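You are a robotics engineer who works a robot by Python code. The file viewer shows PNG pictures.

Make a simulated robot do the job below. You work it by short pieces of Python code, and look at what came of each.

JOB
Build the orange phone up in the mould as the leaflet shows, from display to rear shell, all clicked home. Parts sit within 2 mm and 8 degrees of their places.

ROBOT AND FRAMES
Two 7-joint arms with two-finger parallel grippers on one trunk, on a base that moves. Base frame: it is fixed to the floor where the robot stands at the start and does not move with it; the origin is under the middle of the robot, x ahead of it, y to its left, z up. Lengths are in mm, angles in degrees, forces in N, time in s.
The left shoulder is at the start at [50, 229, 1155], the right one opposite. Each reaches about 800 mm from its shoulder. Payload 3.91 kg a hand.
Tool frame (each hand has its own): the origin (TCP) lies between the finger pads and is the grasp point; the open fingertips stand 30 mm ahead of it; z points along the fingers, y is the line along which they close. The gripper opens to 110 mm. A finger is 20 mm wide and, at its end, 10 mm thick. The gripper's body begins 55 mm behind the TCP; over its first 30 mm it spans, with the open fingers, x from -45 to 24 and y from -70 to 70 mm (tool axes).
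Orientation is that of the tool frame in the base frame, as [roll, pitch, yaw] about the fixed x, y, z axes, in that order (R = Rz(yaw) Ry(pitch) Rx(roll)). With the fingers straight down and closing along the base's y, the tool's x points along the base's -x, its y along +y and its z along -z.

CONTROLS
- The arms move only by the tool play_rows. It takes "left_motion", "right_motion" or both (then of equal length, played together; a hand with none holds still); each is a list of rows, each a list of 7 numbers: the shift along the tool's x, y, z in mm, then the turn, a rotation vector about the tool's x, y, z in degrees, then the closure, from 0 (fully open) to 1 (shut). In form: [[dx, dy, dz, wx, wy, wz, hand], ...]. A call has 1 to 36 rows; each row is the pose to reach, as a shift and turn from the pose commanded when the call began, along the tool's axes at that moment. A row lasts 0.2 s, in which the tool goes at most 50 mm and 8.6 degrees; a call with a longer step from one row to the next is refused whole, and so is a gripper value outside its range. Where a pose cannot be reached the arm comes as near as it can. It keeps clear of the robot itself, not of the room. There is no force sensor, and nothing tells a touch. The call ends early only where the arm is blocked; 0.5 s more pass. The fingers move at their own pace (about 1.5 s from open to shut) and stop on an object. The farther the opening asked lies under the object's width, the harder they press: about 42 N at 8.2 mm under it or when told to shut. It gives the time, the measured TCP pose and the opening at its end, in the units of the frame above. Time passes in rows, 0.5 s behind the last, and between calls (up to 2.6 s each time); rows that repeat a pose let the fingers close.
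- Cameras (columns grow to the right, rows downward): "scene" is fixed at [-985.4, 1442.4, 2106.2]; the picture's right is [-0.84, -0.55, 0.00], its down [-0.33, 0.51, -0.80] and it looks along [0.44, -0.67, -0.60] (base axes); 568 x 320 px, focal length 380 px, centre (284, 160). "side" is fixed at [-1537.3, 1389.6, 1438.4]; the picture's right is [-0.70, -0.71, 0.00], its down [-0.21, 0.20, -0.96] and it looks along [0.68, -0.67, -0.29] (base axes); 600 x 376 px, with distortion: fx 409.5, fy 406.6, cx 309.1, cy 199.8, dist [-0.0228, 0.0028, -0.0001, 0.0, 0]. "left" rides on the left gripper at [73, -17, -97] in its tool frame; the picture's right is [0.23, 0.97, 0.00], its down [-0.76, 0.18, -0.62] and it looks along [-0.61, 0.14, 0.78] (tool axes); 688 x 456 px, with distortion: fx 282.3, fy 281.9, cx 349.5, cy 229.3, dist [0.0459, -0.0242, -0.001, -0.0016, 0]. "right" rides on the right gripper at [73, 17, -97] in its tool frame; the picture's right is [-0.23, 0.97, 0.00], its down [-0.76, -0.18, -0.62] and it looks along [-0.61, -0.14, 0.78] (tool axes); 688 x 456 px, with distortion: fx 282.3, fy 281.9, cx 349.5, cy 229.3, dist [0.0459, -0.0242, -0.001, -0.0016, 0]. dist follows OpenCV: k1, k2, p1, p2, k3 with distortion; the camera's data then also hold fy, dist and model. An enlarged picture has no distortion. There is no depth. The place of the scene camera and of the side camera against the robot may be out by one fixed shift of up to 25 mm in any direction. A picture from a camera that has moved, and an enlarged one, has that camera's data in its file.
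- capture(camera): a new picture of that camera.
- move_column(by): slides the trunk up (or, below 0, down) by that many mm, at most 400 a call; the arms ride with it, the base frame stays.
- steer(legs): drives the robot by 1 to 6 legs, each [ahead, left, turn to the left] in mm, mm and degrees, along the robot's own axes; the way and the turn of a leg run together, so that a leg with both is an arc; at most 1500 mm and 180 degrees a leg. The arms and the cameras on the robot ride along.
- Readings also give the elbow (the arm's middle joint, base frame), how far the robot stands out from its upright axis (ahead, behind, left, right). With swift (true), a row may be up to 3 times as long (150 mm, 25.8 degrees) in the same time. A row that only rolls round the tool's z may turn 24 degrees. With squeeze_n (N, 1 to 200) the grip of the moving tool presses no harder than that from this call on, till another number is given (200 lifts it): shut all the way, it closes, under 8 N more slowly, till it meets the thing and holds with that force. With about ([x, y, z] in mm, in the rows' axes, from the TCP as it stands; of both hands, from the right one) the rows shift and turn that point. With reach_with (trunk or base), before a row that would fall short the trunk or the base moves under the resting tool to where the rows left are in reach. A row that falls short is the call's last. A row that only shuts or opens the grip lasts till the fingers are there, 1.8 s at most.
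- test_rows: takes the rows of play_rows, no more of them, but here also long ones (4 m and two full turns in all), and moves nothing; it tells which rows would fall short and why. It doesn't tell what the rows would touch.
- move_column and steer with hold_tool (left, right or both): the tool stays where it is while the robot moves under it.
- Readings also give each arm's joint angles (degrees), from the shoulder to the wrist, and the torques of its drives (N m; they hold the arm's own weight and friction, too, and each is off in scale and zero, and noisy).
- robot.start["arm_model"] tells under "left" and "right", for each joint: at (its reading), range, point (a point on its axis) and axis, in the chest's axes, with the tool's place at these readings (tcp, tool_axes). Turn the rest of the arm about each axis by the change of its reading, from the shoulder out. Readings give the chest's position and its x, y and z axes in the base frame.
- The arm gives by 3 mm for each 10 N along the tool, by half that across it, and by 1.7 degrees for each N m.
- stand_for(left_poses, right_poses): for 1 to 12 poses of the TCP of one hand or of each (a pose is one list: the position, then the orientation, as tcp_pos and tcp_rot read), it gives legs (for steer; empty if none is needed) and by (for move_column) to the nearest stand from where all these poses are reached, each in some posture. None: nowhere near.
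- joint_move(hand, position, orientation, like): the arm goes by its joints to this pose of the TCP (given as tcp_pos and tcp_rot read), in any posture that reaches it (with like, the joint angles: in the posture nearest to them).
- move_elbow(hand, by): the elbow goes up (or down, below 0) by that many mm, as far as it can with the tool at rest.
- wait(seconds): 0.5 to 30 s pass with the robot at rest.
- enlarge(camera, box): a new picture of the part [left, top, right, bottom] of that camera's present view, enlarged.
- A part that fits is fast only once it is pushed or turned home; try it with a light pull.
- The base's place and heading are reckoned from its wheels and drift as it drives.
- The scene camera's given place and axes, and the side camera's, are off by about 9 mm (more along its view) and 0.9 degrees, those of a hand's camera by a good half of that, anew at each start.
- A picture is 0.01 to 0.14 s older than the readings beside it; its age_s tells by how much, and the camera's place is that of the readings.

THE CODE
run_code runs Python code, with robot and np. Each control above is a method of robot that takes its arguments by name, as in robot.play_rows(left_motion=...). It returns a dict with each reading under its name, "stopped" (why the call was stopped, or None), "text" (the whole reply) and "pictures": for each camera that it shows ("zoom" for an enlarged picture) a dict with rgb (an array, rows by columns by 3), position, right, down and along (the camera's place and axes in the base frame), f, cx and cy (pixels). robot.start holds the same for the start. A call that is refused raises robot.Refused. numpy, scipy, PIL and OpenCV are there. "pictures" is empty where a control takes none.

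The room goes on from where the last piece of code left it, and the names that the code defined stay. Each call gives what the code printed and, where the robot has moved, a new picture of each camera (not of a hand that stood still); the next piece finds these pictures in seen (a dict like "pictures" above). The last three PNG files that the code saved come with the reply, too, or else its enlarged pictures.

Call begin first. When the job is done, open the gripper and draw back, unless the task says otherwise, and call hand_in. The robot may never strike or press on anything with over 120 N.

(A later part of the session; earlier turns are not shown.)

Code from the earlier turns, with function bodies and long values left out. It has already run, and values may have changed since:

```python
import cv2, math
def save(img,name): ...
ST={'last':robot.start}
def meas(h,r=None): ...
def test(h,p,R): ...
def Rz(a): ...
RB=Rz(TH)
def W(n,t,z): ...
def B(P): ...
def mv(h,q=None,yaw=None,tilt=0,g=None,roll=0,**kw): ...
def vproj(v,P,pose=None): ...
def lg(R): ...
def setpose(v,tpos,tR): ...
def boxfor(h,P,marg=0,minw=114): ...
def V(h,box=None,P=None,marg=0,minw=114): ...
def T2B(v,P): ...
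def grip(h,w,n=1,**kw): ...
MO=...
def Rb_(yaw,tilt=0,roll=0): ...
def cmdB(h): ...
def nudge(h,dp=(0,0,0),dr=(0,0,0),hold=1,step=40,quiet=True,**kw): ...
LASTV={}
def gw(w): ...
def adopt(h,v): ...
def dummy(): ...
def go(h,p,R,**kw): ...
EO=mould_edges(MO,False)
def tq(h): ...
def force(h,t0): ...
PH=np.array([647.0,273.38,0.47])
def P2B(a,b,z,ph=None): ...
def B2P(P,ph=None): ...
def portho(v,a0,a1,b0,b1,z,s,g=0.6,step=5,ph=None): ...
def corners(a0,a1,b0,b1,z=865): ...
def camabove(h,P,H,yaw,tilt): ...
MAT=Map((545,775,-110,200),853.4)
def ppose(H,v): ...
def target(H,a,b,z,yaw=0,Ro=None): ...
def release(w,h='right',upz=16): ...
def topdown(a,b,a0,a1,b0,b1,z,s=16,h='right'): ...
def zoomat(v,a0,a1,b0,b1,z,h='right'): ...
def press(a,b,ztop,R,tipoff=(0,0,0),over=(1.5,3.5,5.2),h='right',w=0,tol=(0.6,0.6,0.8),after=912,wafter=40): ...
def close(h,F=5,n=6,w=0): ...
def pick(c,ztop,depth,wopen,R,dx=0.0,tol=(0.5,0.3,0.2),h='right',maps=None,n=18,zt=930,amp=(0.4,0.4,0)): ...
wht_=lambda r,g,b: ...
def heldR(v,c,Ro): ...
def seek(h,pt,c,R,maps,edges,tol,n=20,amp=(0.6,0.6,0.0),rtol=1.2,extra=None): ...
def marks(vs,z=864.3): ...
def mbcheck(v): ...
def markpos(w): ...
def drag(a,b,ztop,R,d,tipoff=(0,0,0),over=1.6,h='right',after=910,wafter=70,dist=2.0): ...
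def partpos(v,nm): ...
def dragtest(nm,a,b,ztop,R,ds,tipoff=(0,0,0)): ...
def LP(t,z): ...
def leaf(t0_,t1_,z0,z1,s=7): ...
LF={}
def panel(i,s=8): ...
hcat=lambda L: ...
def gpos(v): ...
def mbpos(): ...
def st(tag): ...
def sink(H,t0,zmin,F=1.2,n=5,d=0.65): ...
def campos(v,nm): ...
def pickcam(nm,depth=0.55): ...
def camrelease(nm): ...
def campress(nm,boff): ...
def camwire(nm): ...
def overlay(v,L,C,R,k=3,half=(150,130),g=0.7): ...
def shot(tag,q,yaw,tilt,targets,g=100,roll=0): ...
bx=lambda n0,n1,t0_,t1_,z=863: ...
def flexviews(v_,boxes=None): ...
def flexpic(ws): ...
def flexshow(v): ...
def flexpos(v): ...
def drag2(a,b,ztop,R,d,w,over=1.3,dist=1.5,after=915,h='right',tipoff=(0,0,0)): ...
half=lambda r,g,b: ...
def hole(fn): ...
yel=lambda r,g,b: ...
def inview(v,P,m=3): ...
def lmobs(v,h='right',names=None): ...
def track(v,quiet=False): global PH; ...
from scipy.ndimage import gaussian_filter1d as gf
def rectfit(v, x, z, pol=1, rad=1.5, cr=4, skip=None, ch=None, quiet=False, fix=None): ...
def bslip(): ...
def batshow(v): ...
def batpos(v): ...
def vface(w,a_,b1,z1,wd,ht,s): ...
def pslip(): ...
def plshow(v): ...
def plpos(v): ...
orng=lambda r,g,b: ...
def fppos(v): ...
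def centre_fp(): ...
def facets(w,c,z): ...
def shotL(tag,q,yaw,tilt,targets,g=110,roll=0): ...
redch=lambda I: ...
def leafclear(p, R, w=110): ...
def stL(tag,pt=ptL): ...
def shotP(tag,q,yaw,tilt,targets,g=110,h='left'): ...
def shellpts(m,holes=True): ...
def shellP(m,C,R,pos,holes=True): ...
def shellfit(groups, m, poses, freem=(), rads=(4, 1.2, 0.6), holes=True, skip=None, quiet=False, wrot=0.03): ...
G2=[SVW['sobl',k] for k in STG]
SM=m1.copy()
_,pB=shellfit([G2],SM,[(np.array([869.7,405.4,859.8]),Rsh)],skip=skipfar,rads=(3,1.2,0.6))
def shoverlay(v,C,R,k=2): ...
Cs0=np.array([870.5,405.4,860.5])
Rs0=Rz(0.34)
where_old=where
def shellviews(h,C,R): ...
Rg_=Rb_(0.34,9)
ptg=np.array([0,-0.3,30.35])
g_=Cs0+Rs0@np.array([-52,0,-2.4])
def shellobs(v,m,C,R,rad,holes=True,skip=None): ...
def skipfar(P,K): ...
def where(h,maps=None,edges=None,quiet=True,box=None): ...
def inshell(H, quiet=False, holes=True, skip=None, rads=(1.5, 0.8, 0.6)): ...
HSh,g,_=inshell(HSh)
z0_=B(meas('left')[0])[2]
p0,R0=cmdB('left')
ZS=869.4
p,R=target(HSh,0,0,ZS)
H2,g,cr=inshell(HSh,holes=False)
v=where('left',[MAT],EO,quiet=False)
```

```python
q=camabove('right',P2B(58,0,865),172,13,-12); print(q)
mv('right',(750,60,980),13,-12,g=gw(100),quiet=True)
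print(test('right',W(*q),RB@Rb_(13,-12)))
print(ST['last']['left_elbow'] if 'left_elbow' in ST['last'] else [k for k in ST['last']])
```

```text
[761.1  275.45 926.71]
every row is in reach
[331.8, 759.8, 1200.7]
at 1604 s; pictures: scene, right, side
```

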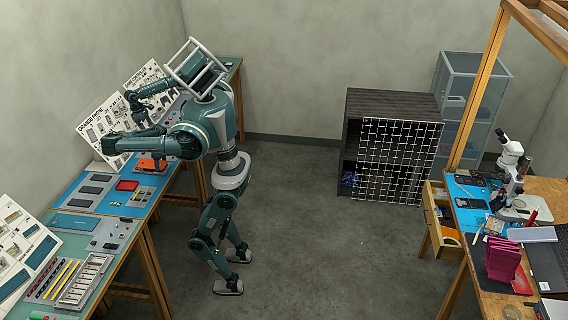

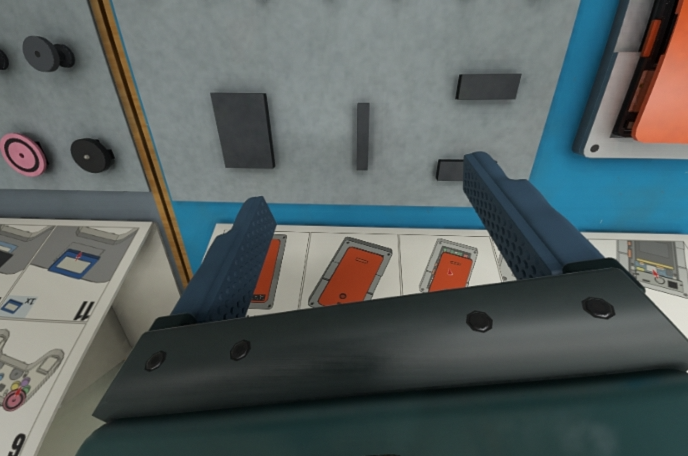

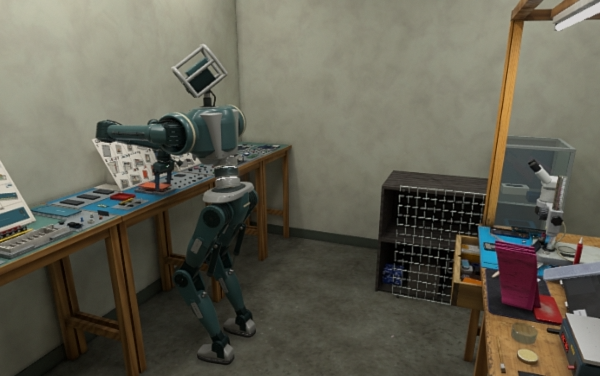

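```python
mv('right',(761,200,945),13,-12,quiet=True,step=25); mv('right',q,13,-12,hold=1,quiet=True,step=15)
vr=where('right',[MAT],EO); print(vr['ok'],vr['T'])
HSh=H2; v=where('left',[MAT],EO); adopt('left',v)
p,R=target(HSh,0,0,874.5); go('left',p,R,step=3,hold=1,quiet=True)
v=where('left',[MAT],EO); print('left says',ppose(HSh,v))
def rightfit(C,R,quiet=False):
    vr=where('right',[MAT],EO); cs=lambda a0,a1:[C+R@np.array([a_,b_,0]) for a_ in (a0,a1) for b_ in (-42,42)]
    g=[V('right',P=cs(36,84)),V('right',P=cs(-5,84))]
    for w in g: setpose(w,vr['T'],vr['TR'])
    sk=lambda P,K:K=='hole' or (K=='wa' and P[0]<69) or (K=='b-1' and -16<P[0]<32) or P[0]<-10
    _,ps=shellfit([g],SM,[(C,R)],skip=sk,rads=(2,1,0.6),quiet=True,wrot=1.0); C2,R2=ps[0]
    if not quiet: print('right says',B2P(C2),lg(R2)-[0,0,PH[2]],'hole',B2P(C2+R2@np.array([46.25,0,0])),'n',sum(len(shellobs(w,SM,C2,R2,0.4,True,sk)) for w in g))
    return vr,g,C2,R2
C,R=T2B(v,HSh[0]),v['TR']@HSh[1]; vr,g,C2,R2=rightfit(C,R); print('left hole',B2P(C+R@np.array([46.25,0,0])))
save(portho(g[0],34,84,-42,42,C2[2],14),'a.png')
```

```text
True [760.71 275.6  926.52]
left says (array([  0.12,   0.12, 874.97]), array([-0.03,  0.11,  0.07]))
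right says [ -1.11   0.04 875.26] [-0.04  0.12  0.04] hole [ 45.14   0.08 875.16] n 86
left hole [ 46.37   0.17 874.88]
at 1608 s; pictures: scene, right, left, side, a.png
```

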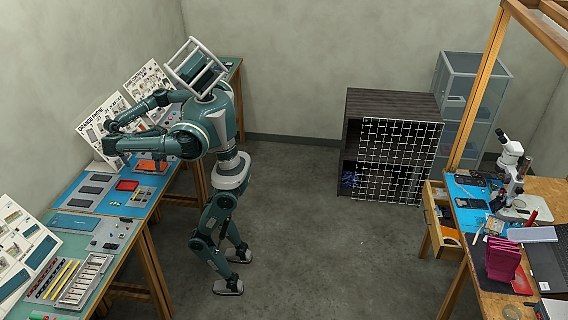

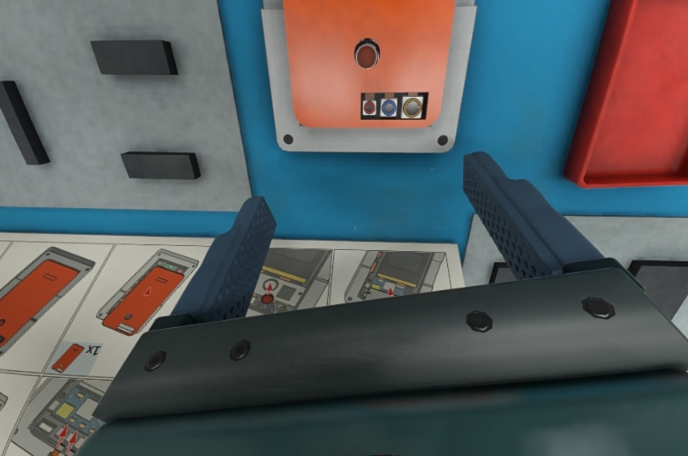

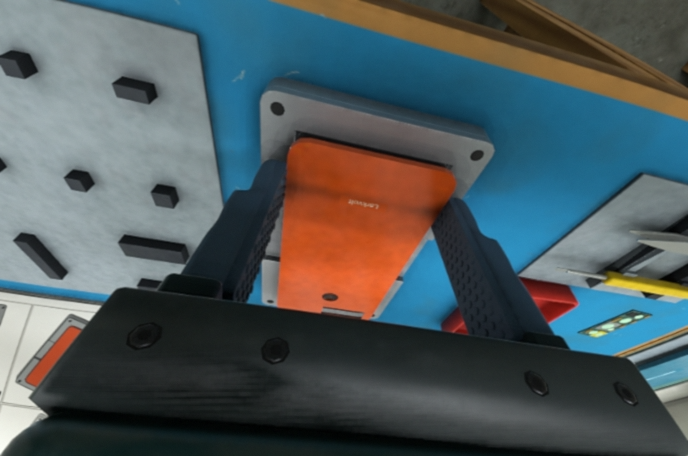

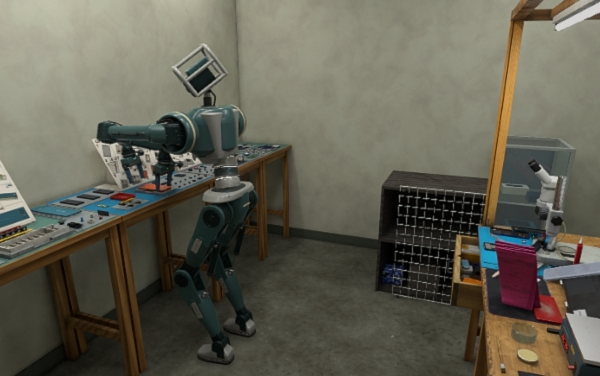

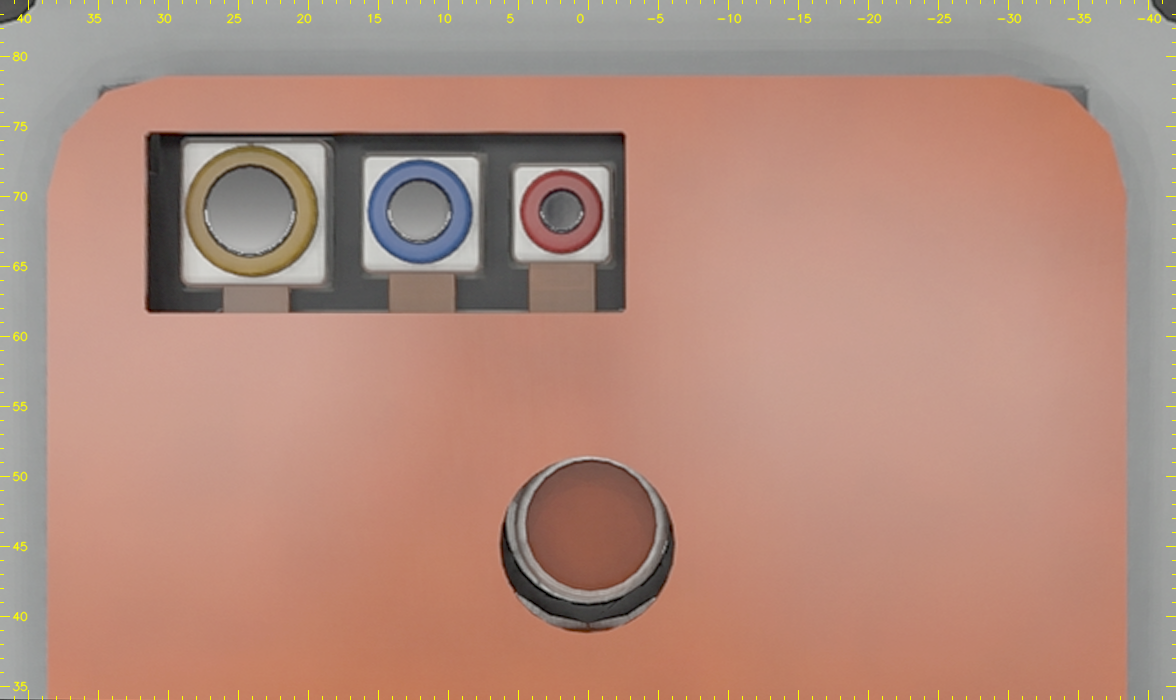

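```python
AB=1.2   # left camera's bias in a, against the view from above
def both(show=True):
    v=where('left',[MAT],EO); q,r_=ppose(HSh,v); print('left ',q-[AB,0,0],r_)
    C,R=T2B(v,HSh[0])-Rz(PH[2])[:,0]*AB,v['TR']@HSh[1]; vr,g,C2,R2=rightfit(C,R)
    if show:
        w=V('left',P=corners(-84,-70,-42,42,868)); setpose(w,v['T'],v['TR'])
        save(np.vstack([portho(g[0],36,84,-42,42,C2[2],14),portho(w,-86,-68,-42,42,868.5,14)]),'a.png')
    return v,vr,C2,R2
nudge('left',(1.1,0,-1.8),step=1.0); v,vr,C2,R2=both()
```

```text
left  [ -0.26   0.36 873.03] [-0.13  0.17  0.14]
right says [ -0.1    0.19 873.35] [-0.15  0.16  0.07] hole [ 46.15   0.25 873.22] n 86
at 1609 s; pictures: scene, side, a.png
```

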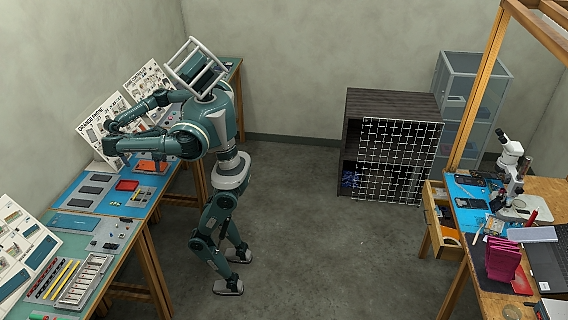

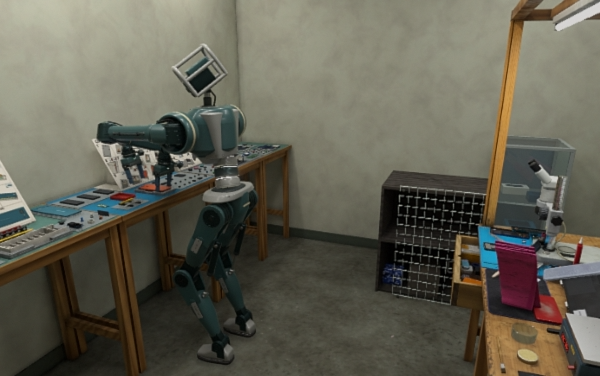

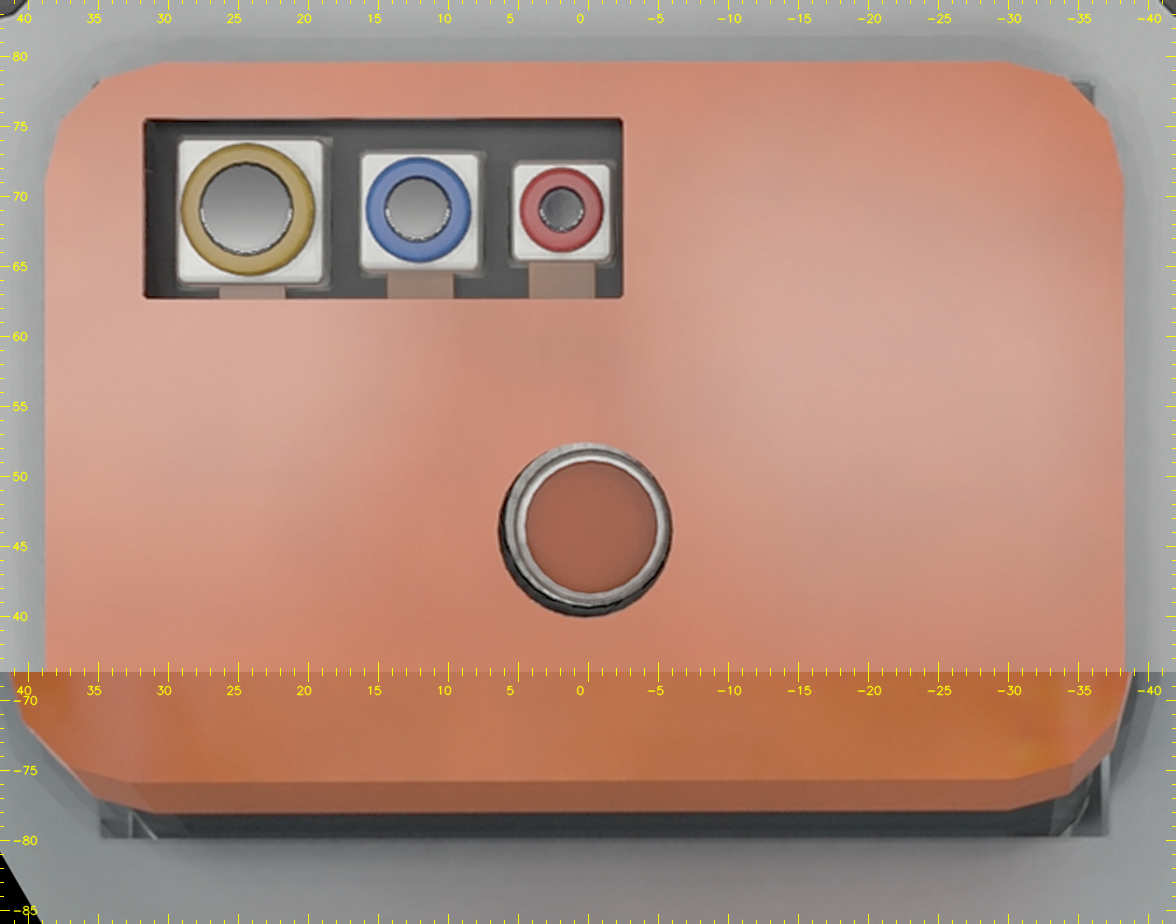

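```python
t0=tq('left')
nudge('left',(0.05,-0.25,-0.7),step=1.0); v,vr,C2,R2=both(False); q=B2P(C2); print('F',force('left',t0))
if abs(q[0])<0.3 and abs(q[1])<0.25 and abs(lg(R2)[2]-PH[2])<0.17:
    nudge('left',(0,0,-1.3),step=1.0); print('F',force('left',t0))
v,vr,C2,R2=both()
```

```text
left  [ -0.03   0.35 871.99] [-0.04  0.12  0.12]
right says [ -0.04   0.32 872.21] [-0.09  0.12  0.08] hole [ 46.21   0.39 872.11] n 87
F [-0.22  0.85  1.06]
left  [ -0.02   0.34 872.  ] [-0.03  0.11  0.11]
right says [ -0.05   0.31 872.2 ] [-0.09  0.12  0.09] hole [ 46.2    0.38 872.1 ] n 85
at 1609 s; pictures: scene, side, a.png
```

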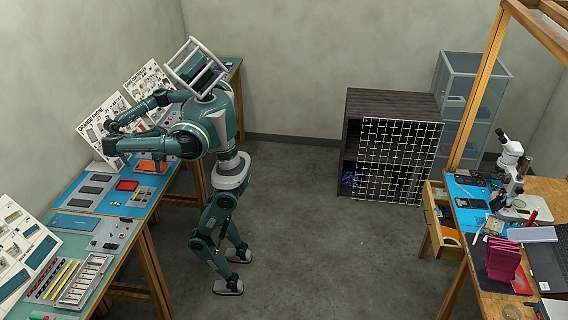

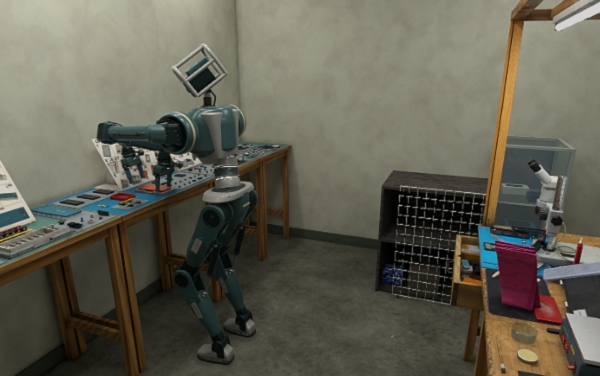

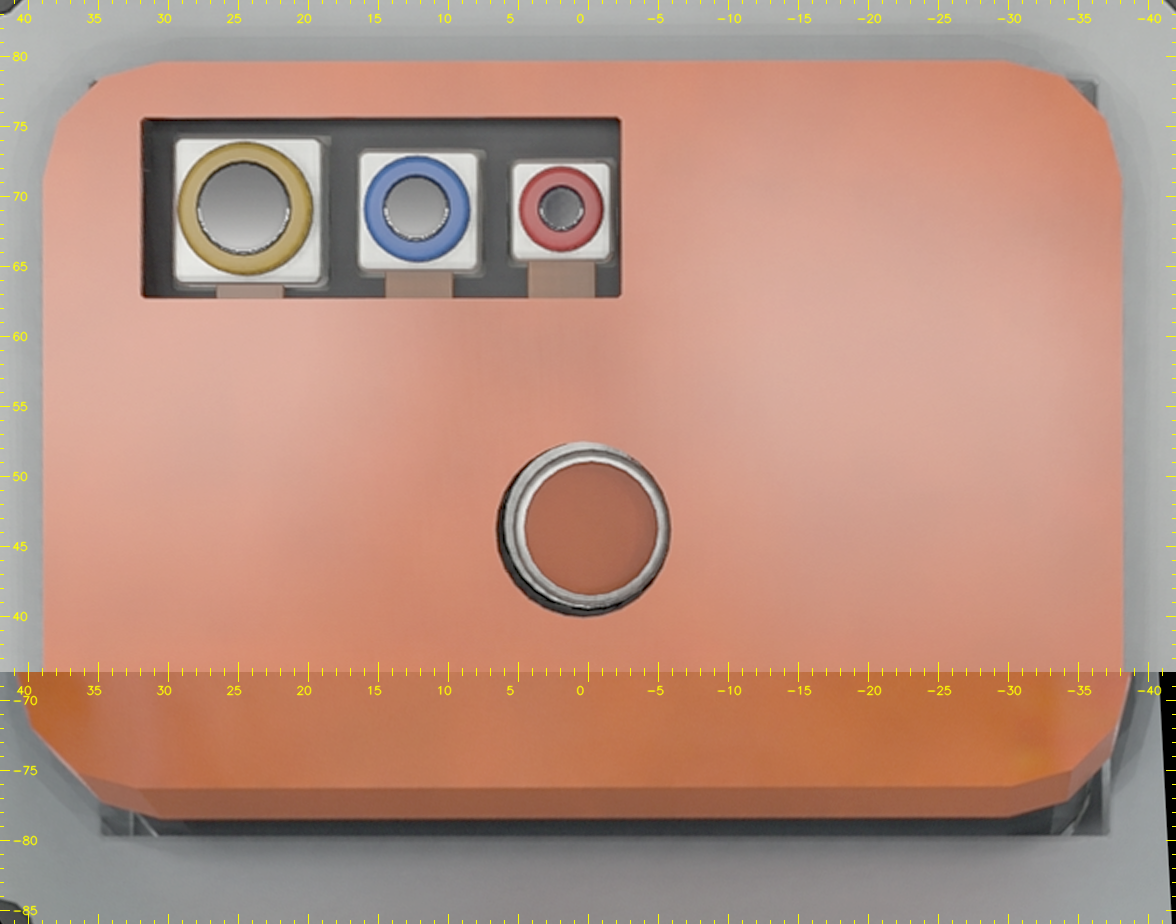

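```python
for k_ in range(3):
    nudge('left',(0,-0.2,0.0),step=1.0); v=where('left',[MAT],EO); q,r_=ppose(HSh,v); q=q-[AB,0,0]; print(q,r_,force('left',t0))
    if q[1]<0.18: break
if not(abs(q[0])<0.22 and abs(q[1])<0.18 and abs(r_[2])<0.15):
    nudge('left',(0,0,1.0),step=1)
    p,R=target(HSh,AB,0,872.9)
    v,ok,i=seek('left',HSh[0],P2B(AB,-0.02,872.9),R,[MAT],EO,np.array((0.22,0.15,0.65)),60,(0.3,0.15,0.0),np.array((0.4,0.3,0.14))); print(ok,i)
v,vr,C2,R2=both()
```

```text
[ -0.13   0.27 872.  ] [-0.03  0.12  0.11] [-0.11  0.44  0.33]
[  0.01  -0.73 872.04] [-0.03  0.11  0.1 ] [-0.15  0.51  0.85]
True 31
left  [ -0.21  -0.12 872.66] [0.09 0.15 0.03]
right says [ -0.07  -0.24 872.9 ] [ 0.06  0.15 -0.04] hole [ 46.18  -0.27 872.78] n 86
at 1628 s; pictures: scene, side, a.png
```

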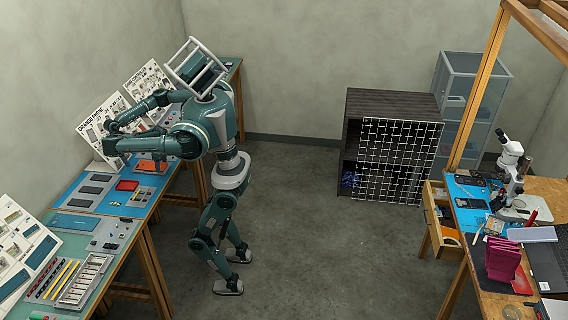

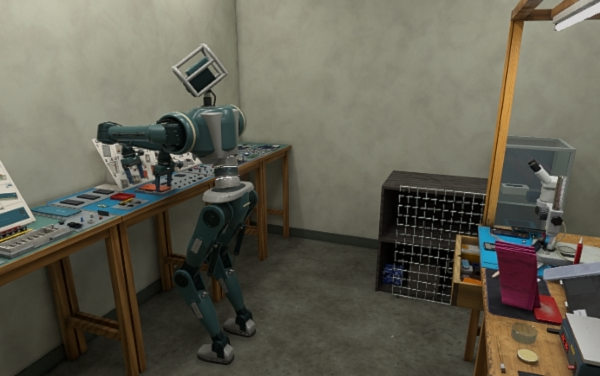

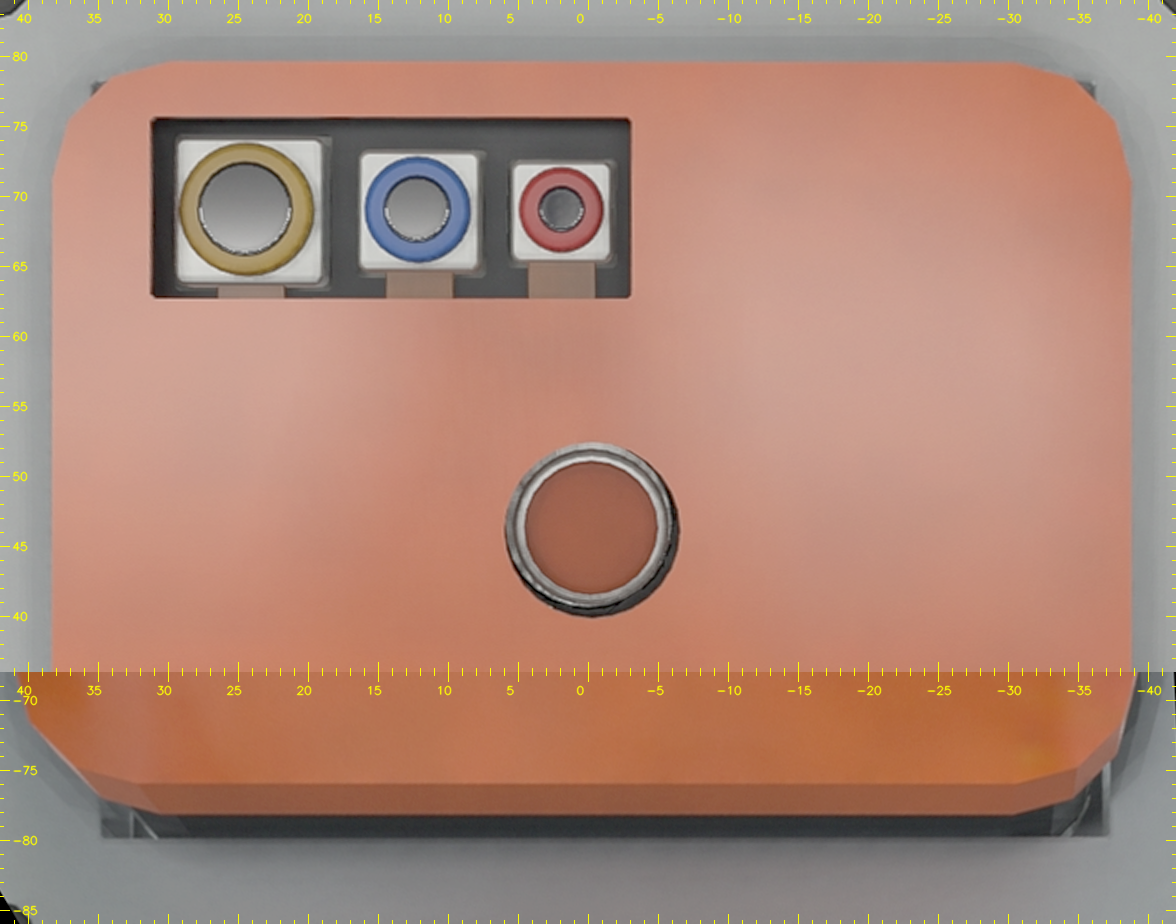

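```python
t0=tq('left')
nudge('left',(0,0.05,-1.8),step=1.0); print('F',force('left',t0)); v,vr,C2,R2=both(); H2,g,cr=inshell(HSh,holes=False)
```

```text
F [-0.07  0.32  0.75]
left  [ -0.19  -0.11 871.08] [ 0.09  0.11 -0.01]
right says [ -0.08  -0.2  871.25] [ 0.07  0.11 -0.06] hole [ 46.17  -0.25 871.16] n 90
  in hand: moved [ 0.02  0.   -0.03] [-0.01  0.01 -0.  ] n 90 w 76.5
at 1629 s; pictures: scene, side, a.png
```

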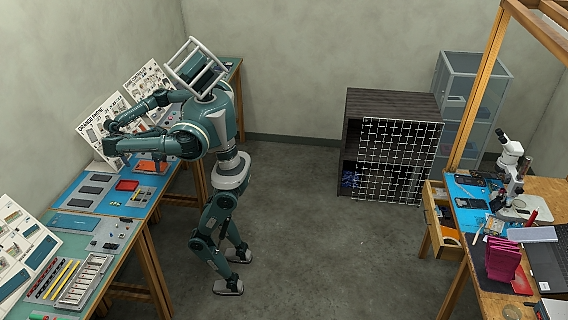

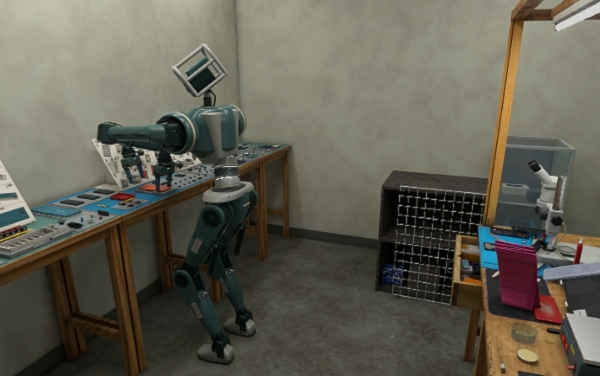

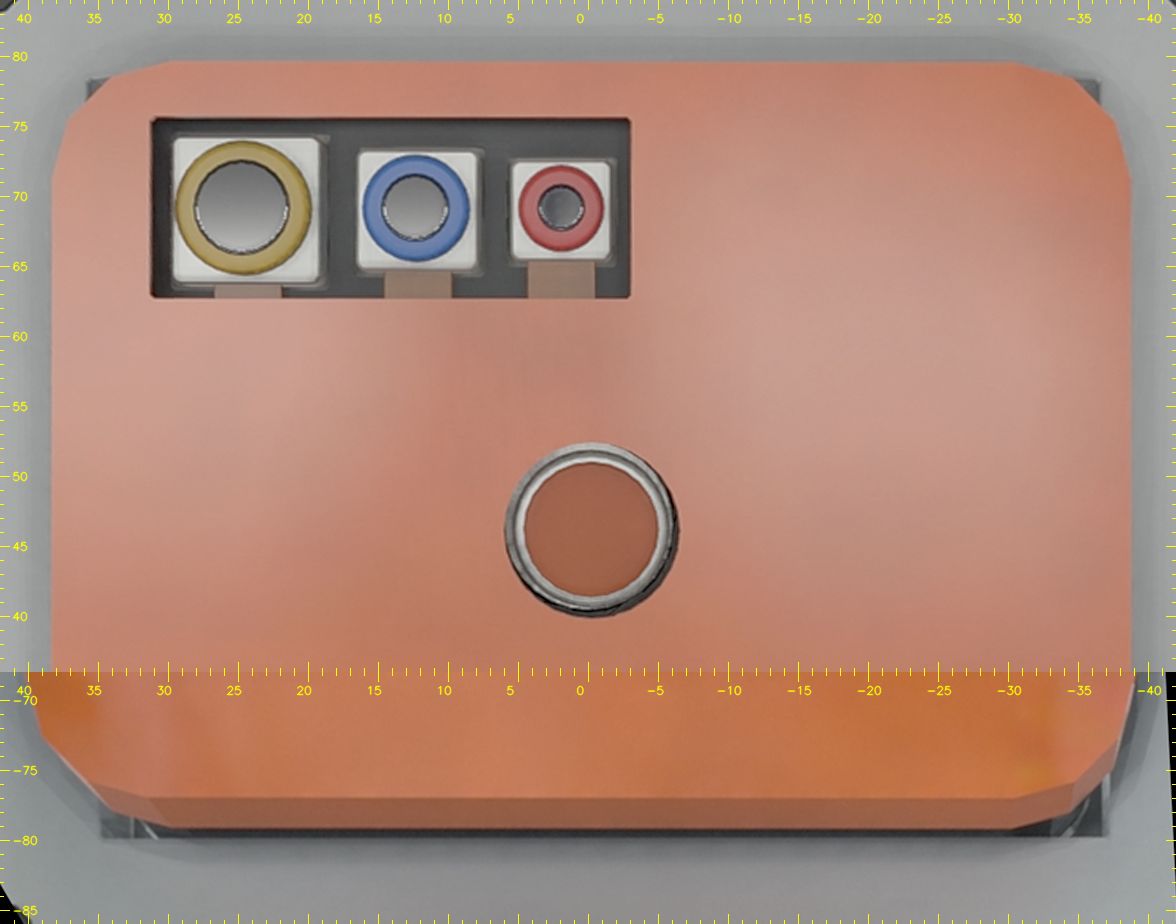

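```python
for k_ in range(4):
    nudge('left',(0,0,-0.8),step=1.0); F=force('left',t0); print('F',F); v,vr,C2,R2=both(False); H2,g,cr=inshell(HSh,holes=False)
    if F[2]>2.2 or abs(lg(HSh[1].T@H2[1])).max()>0.25: break
v,vr,C2,R2=both()
```

```text
F [-0.25  0.42  0.77]
left  [ -0.18  -0.15 869.95] [ 0.15  0.11 -0.01]
right says [ -0.07  -0.23 870.08] [ 0.12  0.11 -0.05] hole [ 46.18  -0.27 869.99] n 87
  in hand: moved [ 0.04  0.01 -0.01] [-0.04  0.01 -0.  ] n 90 w 76.5
F [0.61 0.27 0.04]
left  [ -0.08  -0.15 868.96] [0.09 0.09 0.03]
right says [  0.06  -0.25 869.18] [ 0.08  0.07 -0.04] hole [ 46.31  -0.29 869.12] n 94
  in hand: moved [ 0.07  0.   -0.01] [-0.02  0.   -0.  ] n 90 w 76.5
F [ 0.67 -0.48 -0.62]
left  [  0.09  -0.24 868.9 ] [ 0.04  0.06 -0.01]
right says [  0.08  -0.26 869.05] [ 0.01  0.03 -0.06] hole [ 46.33  -0.31 869.03] n 95
  in hand: moved [ 0.07  0.   -0.01] [-0.01  0.   -0.  ] n 90 w 76.5
F [ 0.49 -0.17  1.6 ]
left  [  0.12  -0.25 868.82] [-0.08  0.05 -0.01]
right says [  0.06  -0.29 868.95] [-0.1   0.03 -0.04] hole [ 46.31  -0.32 868.93] n 90
  in hand: moved [ 0.07  0.   -0.01] [ 0.  0. -0.] n 90 w 76.5
left  [  0.13  -0.26 868.84] [-0.07  0.03 -0.02]
right says [  0.05  -0.3  868.95] [-0.09  0.01 -0.03] hole [ 46.3   -0.33 868.94] n 92
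at 1631 s; pictures: scene, side, a.png
```

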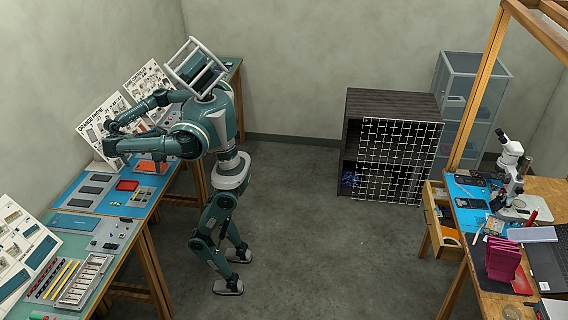

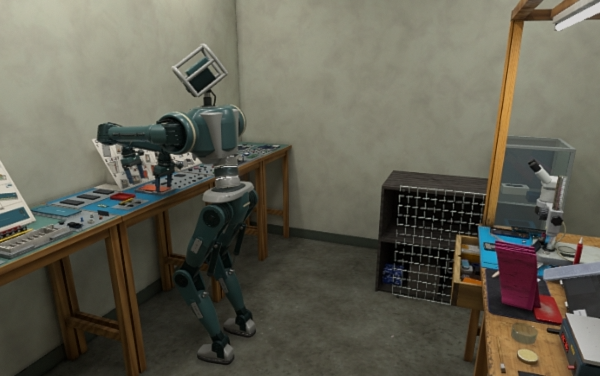

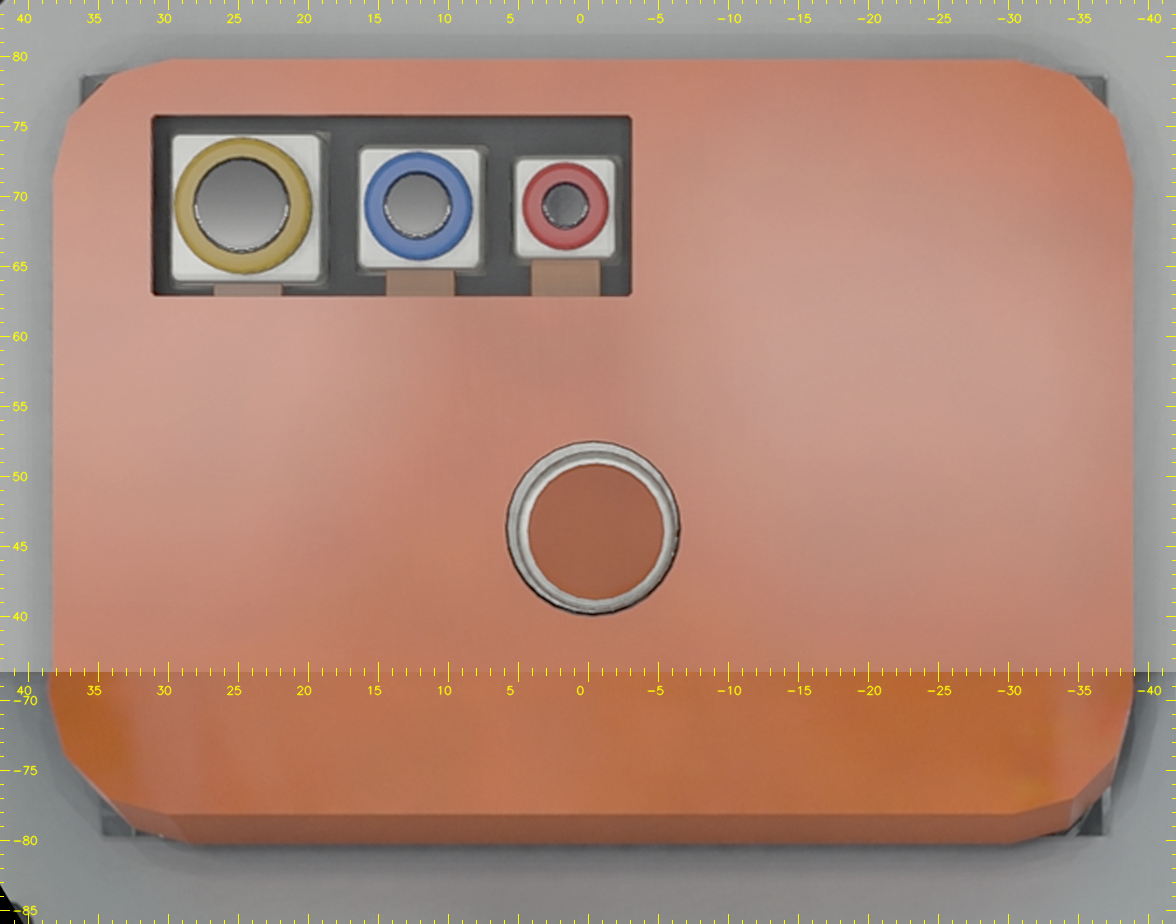

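```python
nudge('left',(0,0,0.7),step=1.0)
release(83,'left',upz=18); nudge('left',(0,0,50),step=20)
mv('left',(600,540,1020),0,0,g=gw(80),quiet=True,step=30)
def shellpos(vr,quiet=False):
    track(vr,True); C,R=P2B(0,0,869.05),Rz(PH[2]); cs=lambda a0,a1:[C+R@np.array([a_,b_,0]) for a_ in (a0,a1) for b_ in (-42,42)]
    g=[V('right',P=cs(36,84)),V('right',P=cs(-5,84))]
    for w in g: setpose(w,vr['T'],vr['TR'])
    sk=lambda P,K:K=='hole' or (K=='wa' and P[0]<69) or (K=='b-1' and -16<P[0]<32) or P[0]<-10
    _,ps=shellfit([g],SM,[(C,R)],skip=sk,rads=(1.2,0.6),quiet=True,wrot=1.0); C2,R2=ps[0]
    print('  shell at window',B2P(C2+R2@np.array([69.25,14.4,0]))-[69.25,14.4,0],'PH',PH); return g
vr=where('right',[MAT],EO); track(vr); g=shellpos(vr)
save(portho(g[0],36,84,-42,42,869.05,14),'a.png')
```

```text
frame [646.68 273.95   0.43] ['red', 'blue', 'gold'] max 0.02
  shell at window [  0.04  -0.02 868.98] PH [646.68 273.99   0.4 ]
at 1637 s; pictures: scene, left, side, a.png
```

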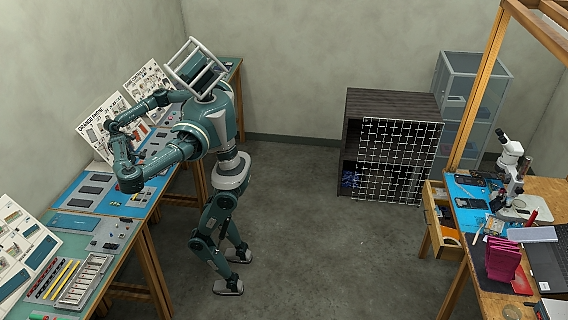

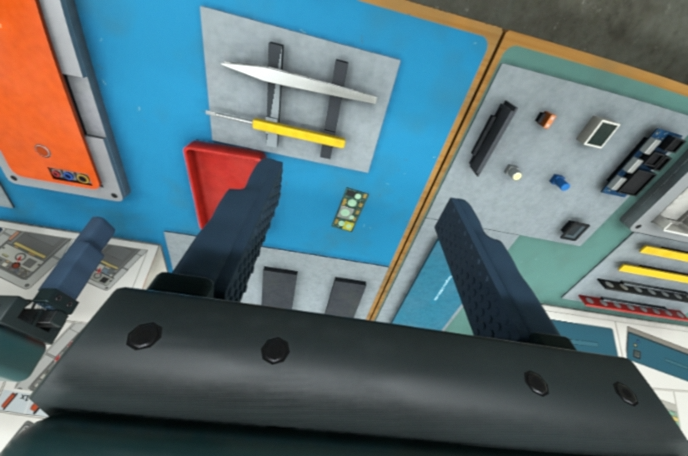

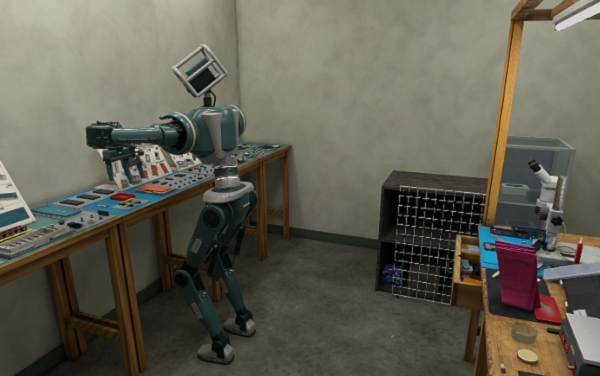

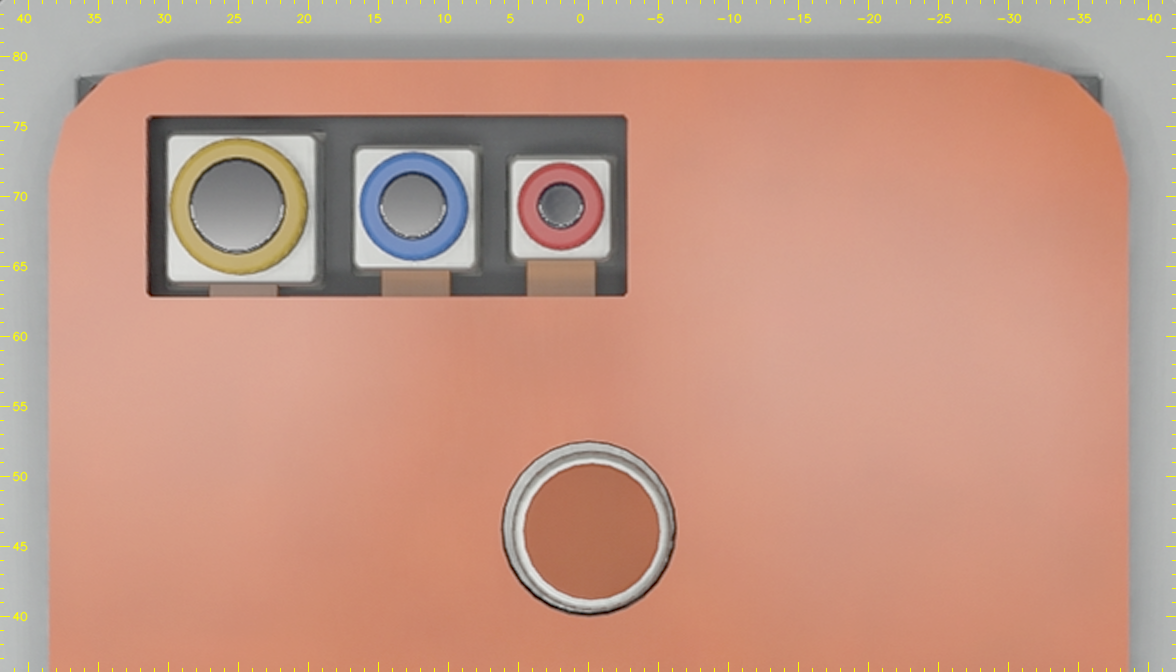

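```python
R0_=Rb_(PH[2],0); go('right',P2B(0,0,930),R0_,g=gw(44),quiet=True)
for a_ in (0,49,-60):
    v=press(a_,0,869.2,R0_,w=44,over=(3,6.5,10),wafter=None,after=912,tol=(0.8,0.8,0.8))
dummy()
```

```text
press 3.0 [  1.09   0.66 869.57] F [-0.87 -0.68 10.3 ]
  press 6.5 [  1.31   1.12 869.46] F [-1.42 -1.67 16.37]
  press 10.0 [  1.5    1.51 869.45] F [-2.45 -3.28 25.35]
  frame [647.18 273.45   0.49] ['red', 'blue', 'gold'] max 0.03
  press 3.0 [ 49.71   0.1  869.55] F [-0.43 -1.22  6.21]
  press 6.5 [ 49.77   0.27 869.33] F [ 0.83 -2.41 14.46]
  press 10.0 [ 49.73   0.49 869.21] F [-0.32 -3.95 20.92]
  frame [647.05 273.57   0.54] ['red', 'blue'] max 0.02
  press 3.0 [-60.41   0.68 869.44] F [-0.53 -1.01  6.66]
  press 6.5 [-60.34   0.88 869.26] F [-0.87 -2.28 13.97]
  press 10.0 [-60.32   0.98 869.11] F [-1.54 -1.59 20.88]
  frame [647.76 274.26   0.55] ['ant2'] max 0.02
at 1663 s; pictures: scene, right, side
```

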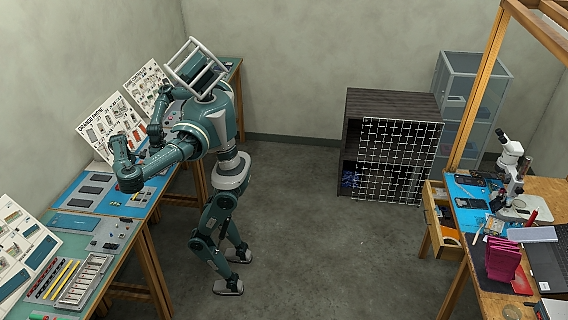

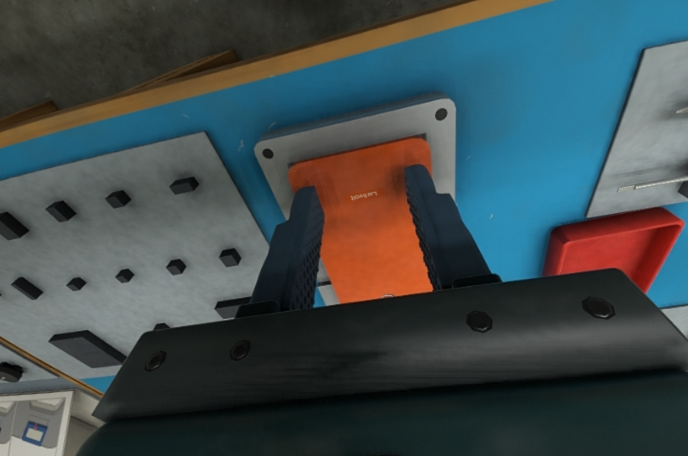

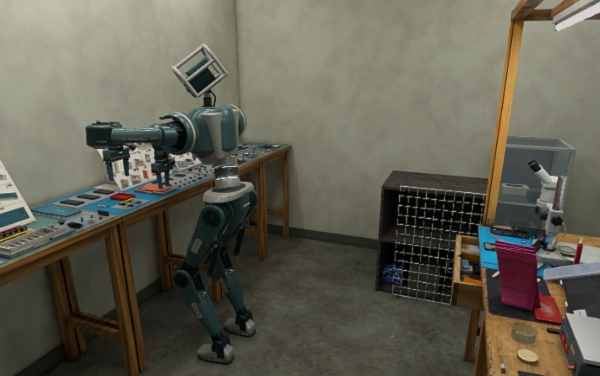

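```python
lm_all=lmobs
def lmobs(v,h='right',names=None): return lm_all(v,h,('red','blue','gold'))
PH=np.array([647.05,273.57,0.5])
topdown(58,0,36,84,-42,42,869,s=4); vr=LASTV['right']; g=shellpos(vr)
R0_=Rb_(PH[2],0); gp=P2B(-29,0,0)
v=pick(gp[:2],869.05,2.3,84,R0_,dx=0,tol=(1.0,0.3,0.3),n=20)
close('right',16,n=7); va=where('right',[MAT],EO); print(va['T'])
bxw=boxfor('right',corners(38,82,-8,36,869)); wa_=V('right',bxw); setpose(wa_,va['T'],va['TR'])
bxs=boxfor('right',corners(-84,-60,-42,42,866)); wsa=V('right',bxs); setpose(wsa,va['T'],va['TR'])
t0=tq('right'); nudge('right',(0,0,2.2),step=0.8); vb=where('right',[MAT],EO); print('rose',vb['T']-va['T'],'F',force('right',t0))
wb_=V('right',bxw); setpose(wb_,va['T'],va['TR']); wsb=V('right',bxs); setpose(wsb,va['T'],va['TR'])
save(np.hstack([portho(w,36,84,-10,40,869.05,12) for w in (wa_,wb_)]),'a.png')
save(np.vstack([portho(w,-90,-70,-42,42,869.05,14) for w in (wsa,wsb)]),'b.png')
```

```text
frame [647.27 273.98   0.48] ['red', 'blue', 'gold'] max 0.02
  shell at window [  0.03  -0.01 869.01] PH [647.27 274.01   0.46]
  hover [617.31 273.71 902.45] e [ 0.95 -0.09  0.25] [ 0.05  0.19 -0.42] w 84.0
  at 6 [617.98 273.54 896.68] e [ 0.51 -0.08  0.02] [-0.32 -0.44  0.06] depth 2.32
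  closed w 76.5
[618.15 273.67 896.62]
rose [ 0.   -0.    1.75] F [ 2.33  1.08 -2.47]
at 1677 s; pictures: scene, right, side, a.png, b.png
```

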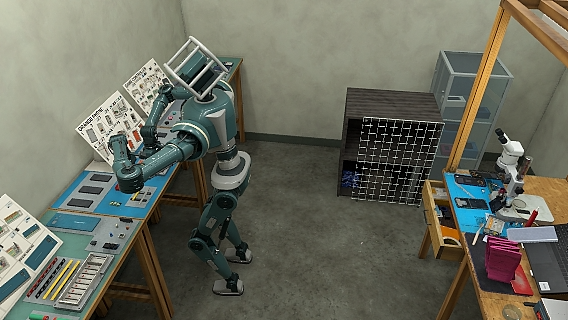

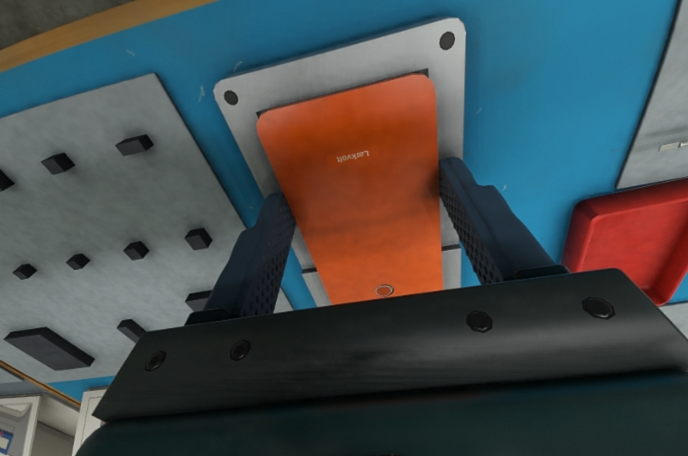

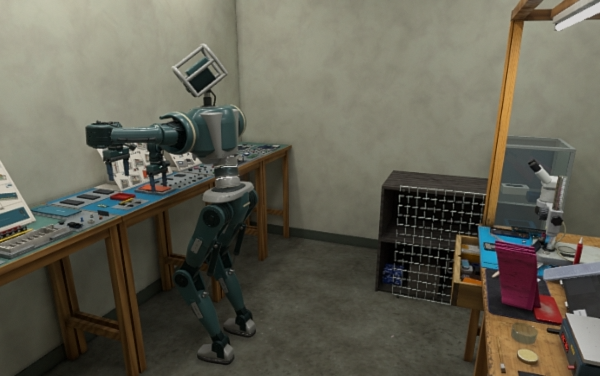

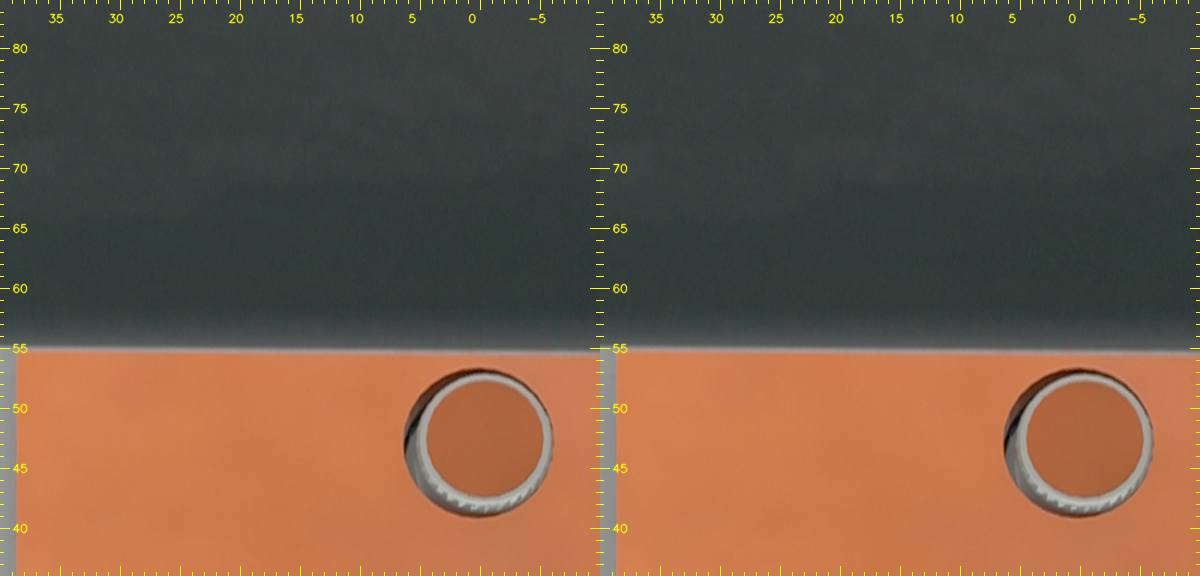

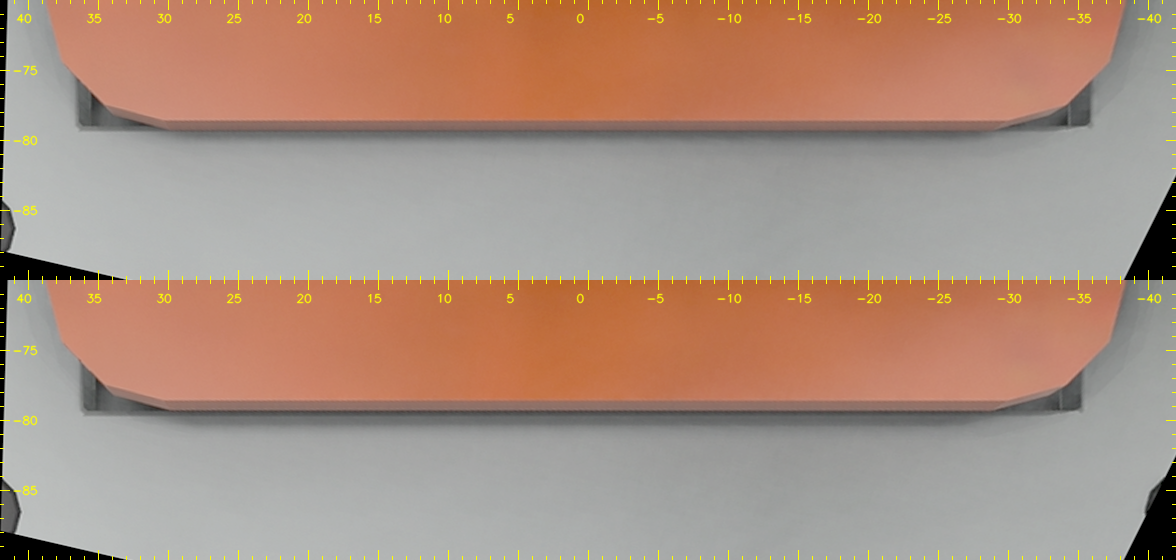

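```python
nudge('right',(0,0,-2.9),step=0.8); vc=where('right',[MAT],EO); print('back',vc['T']-va['T'],'F',force('right',t0))
release(86,upz=20); grip('right',105,2,squeeze_n=200)
topdown(58,0,36,84,-42,42,869,s=4); vr=LASTV['right']; g=shellpos(vr); print(fppos(vr)[0])
mv('right',(680,274,965),13,-21,g=gw(110),hold=2,quiet=True); v=where('right',[MAT],EO)
w=zoomat(v,-100,100,-55,55,867); top=portho(w,-100,100,-58,58,869.05,4.5)
C,R=P2B(0,0,869.05),Rz(PH[2]); cs=lambda a0,a1:[C+R@np.array([a_,b_,0]) for a_ in (a0,a1) for b_ in (-42,42)]
g=[V('right',P=cs(-84,0)),V('right',P=cs(0,84))]
for w in g: setpose(w,v['T'],v['TR'])
_,ps=shellfit([g],SM,[(C,R)],skip=lambda P,K:K=='hole' or (K=='wa' and P[0]<69) or (K=='b-1' and -16<P[0]<32),rads=(1.5,0.6),wrot=0.05); print(MO)
save(np.hstack([top,cv2.resize(LF[15],None,fx=900/LF[15].shape[0],fy=900/LF[15].shape[0])[:900]]),'a.png')
```

```text
back [-0.05  0.11 -0.05] F [ 2.98 -1.26  0.07]
  frame [647.51 274.3    0.41] ['red', 'blue'] max 0.02
  shell at window [  0.03  -0.01 868.99] PH [647.51 274.36   0.36]
[ 46.29   0.09 137.7 ]
  shell n [105] med 0.018 
     [647.88 274.16 868.68] [ 0.21 -0.    0.46]
[647.35 273.83   0.47 864.54  93.03  51.99  78.27  37.4   25.01]
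at 1684 s; pictures: scene, right, side, a.png
```

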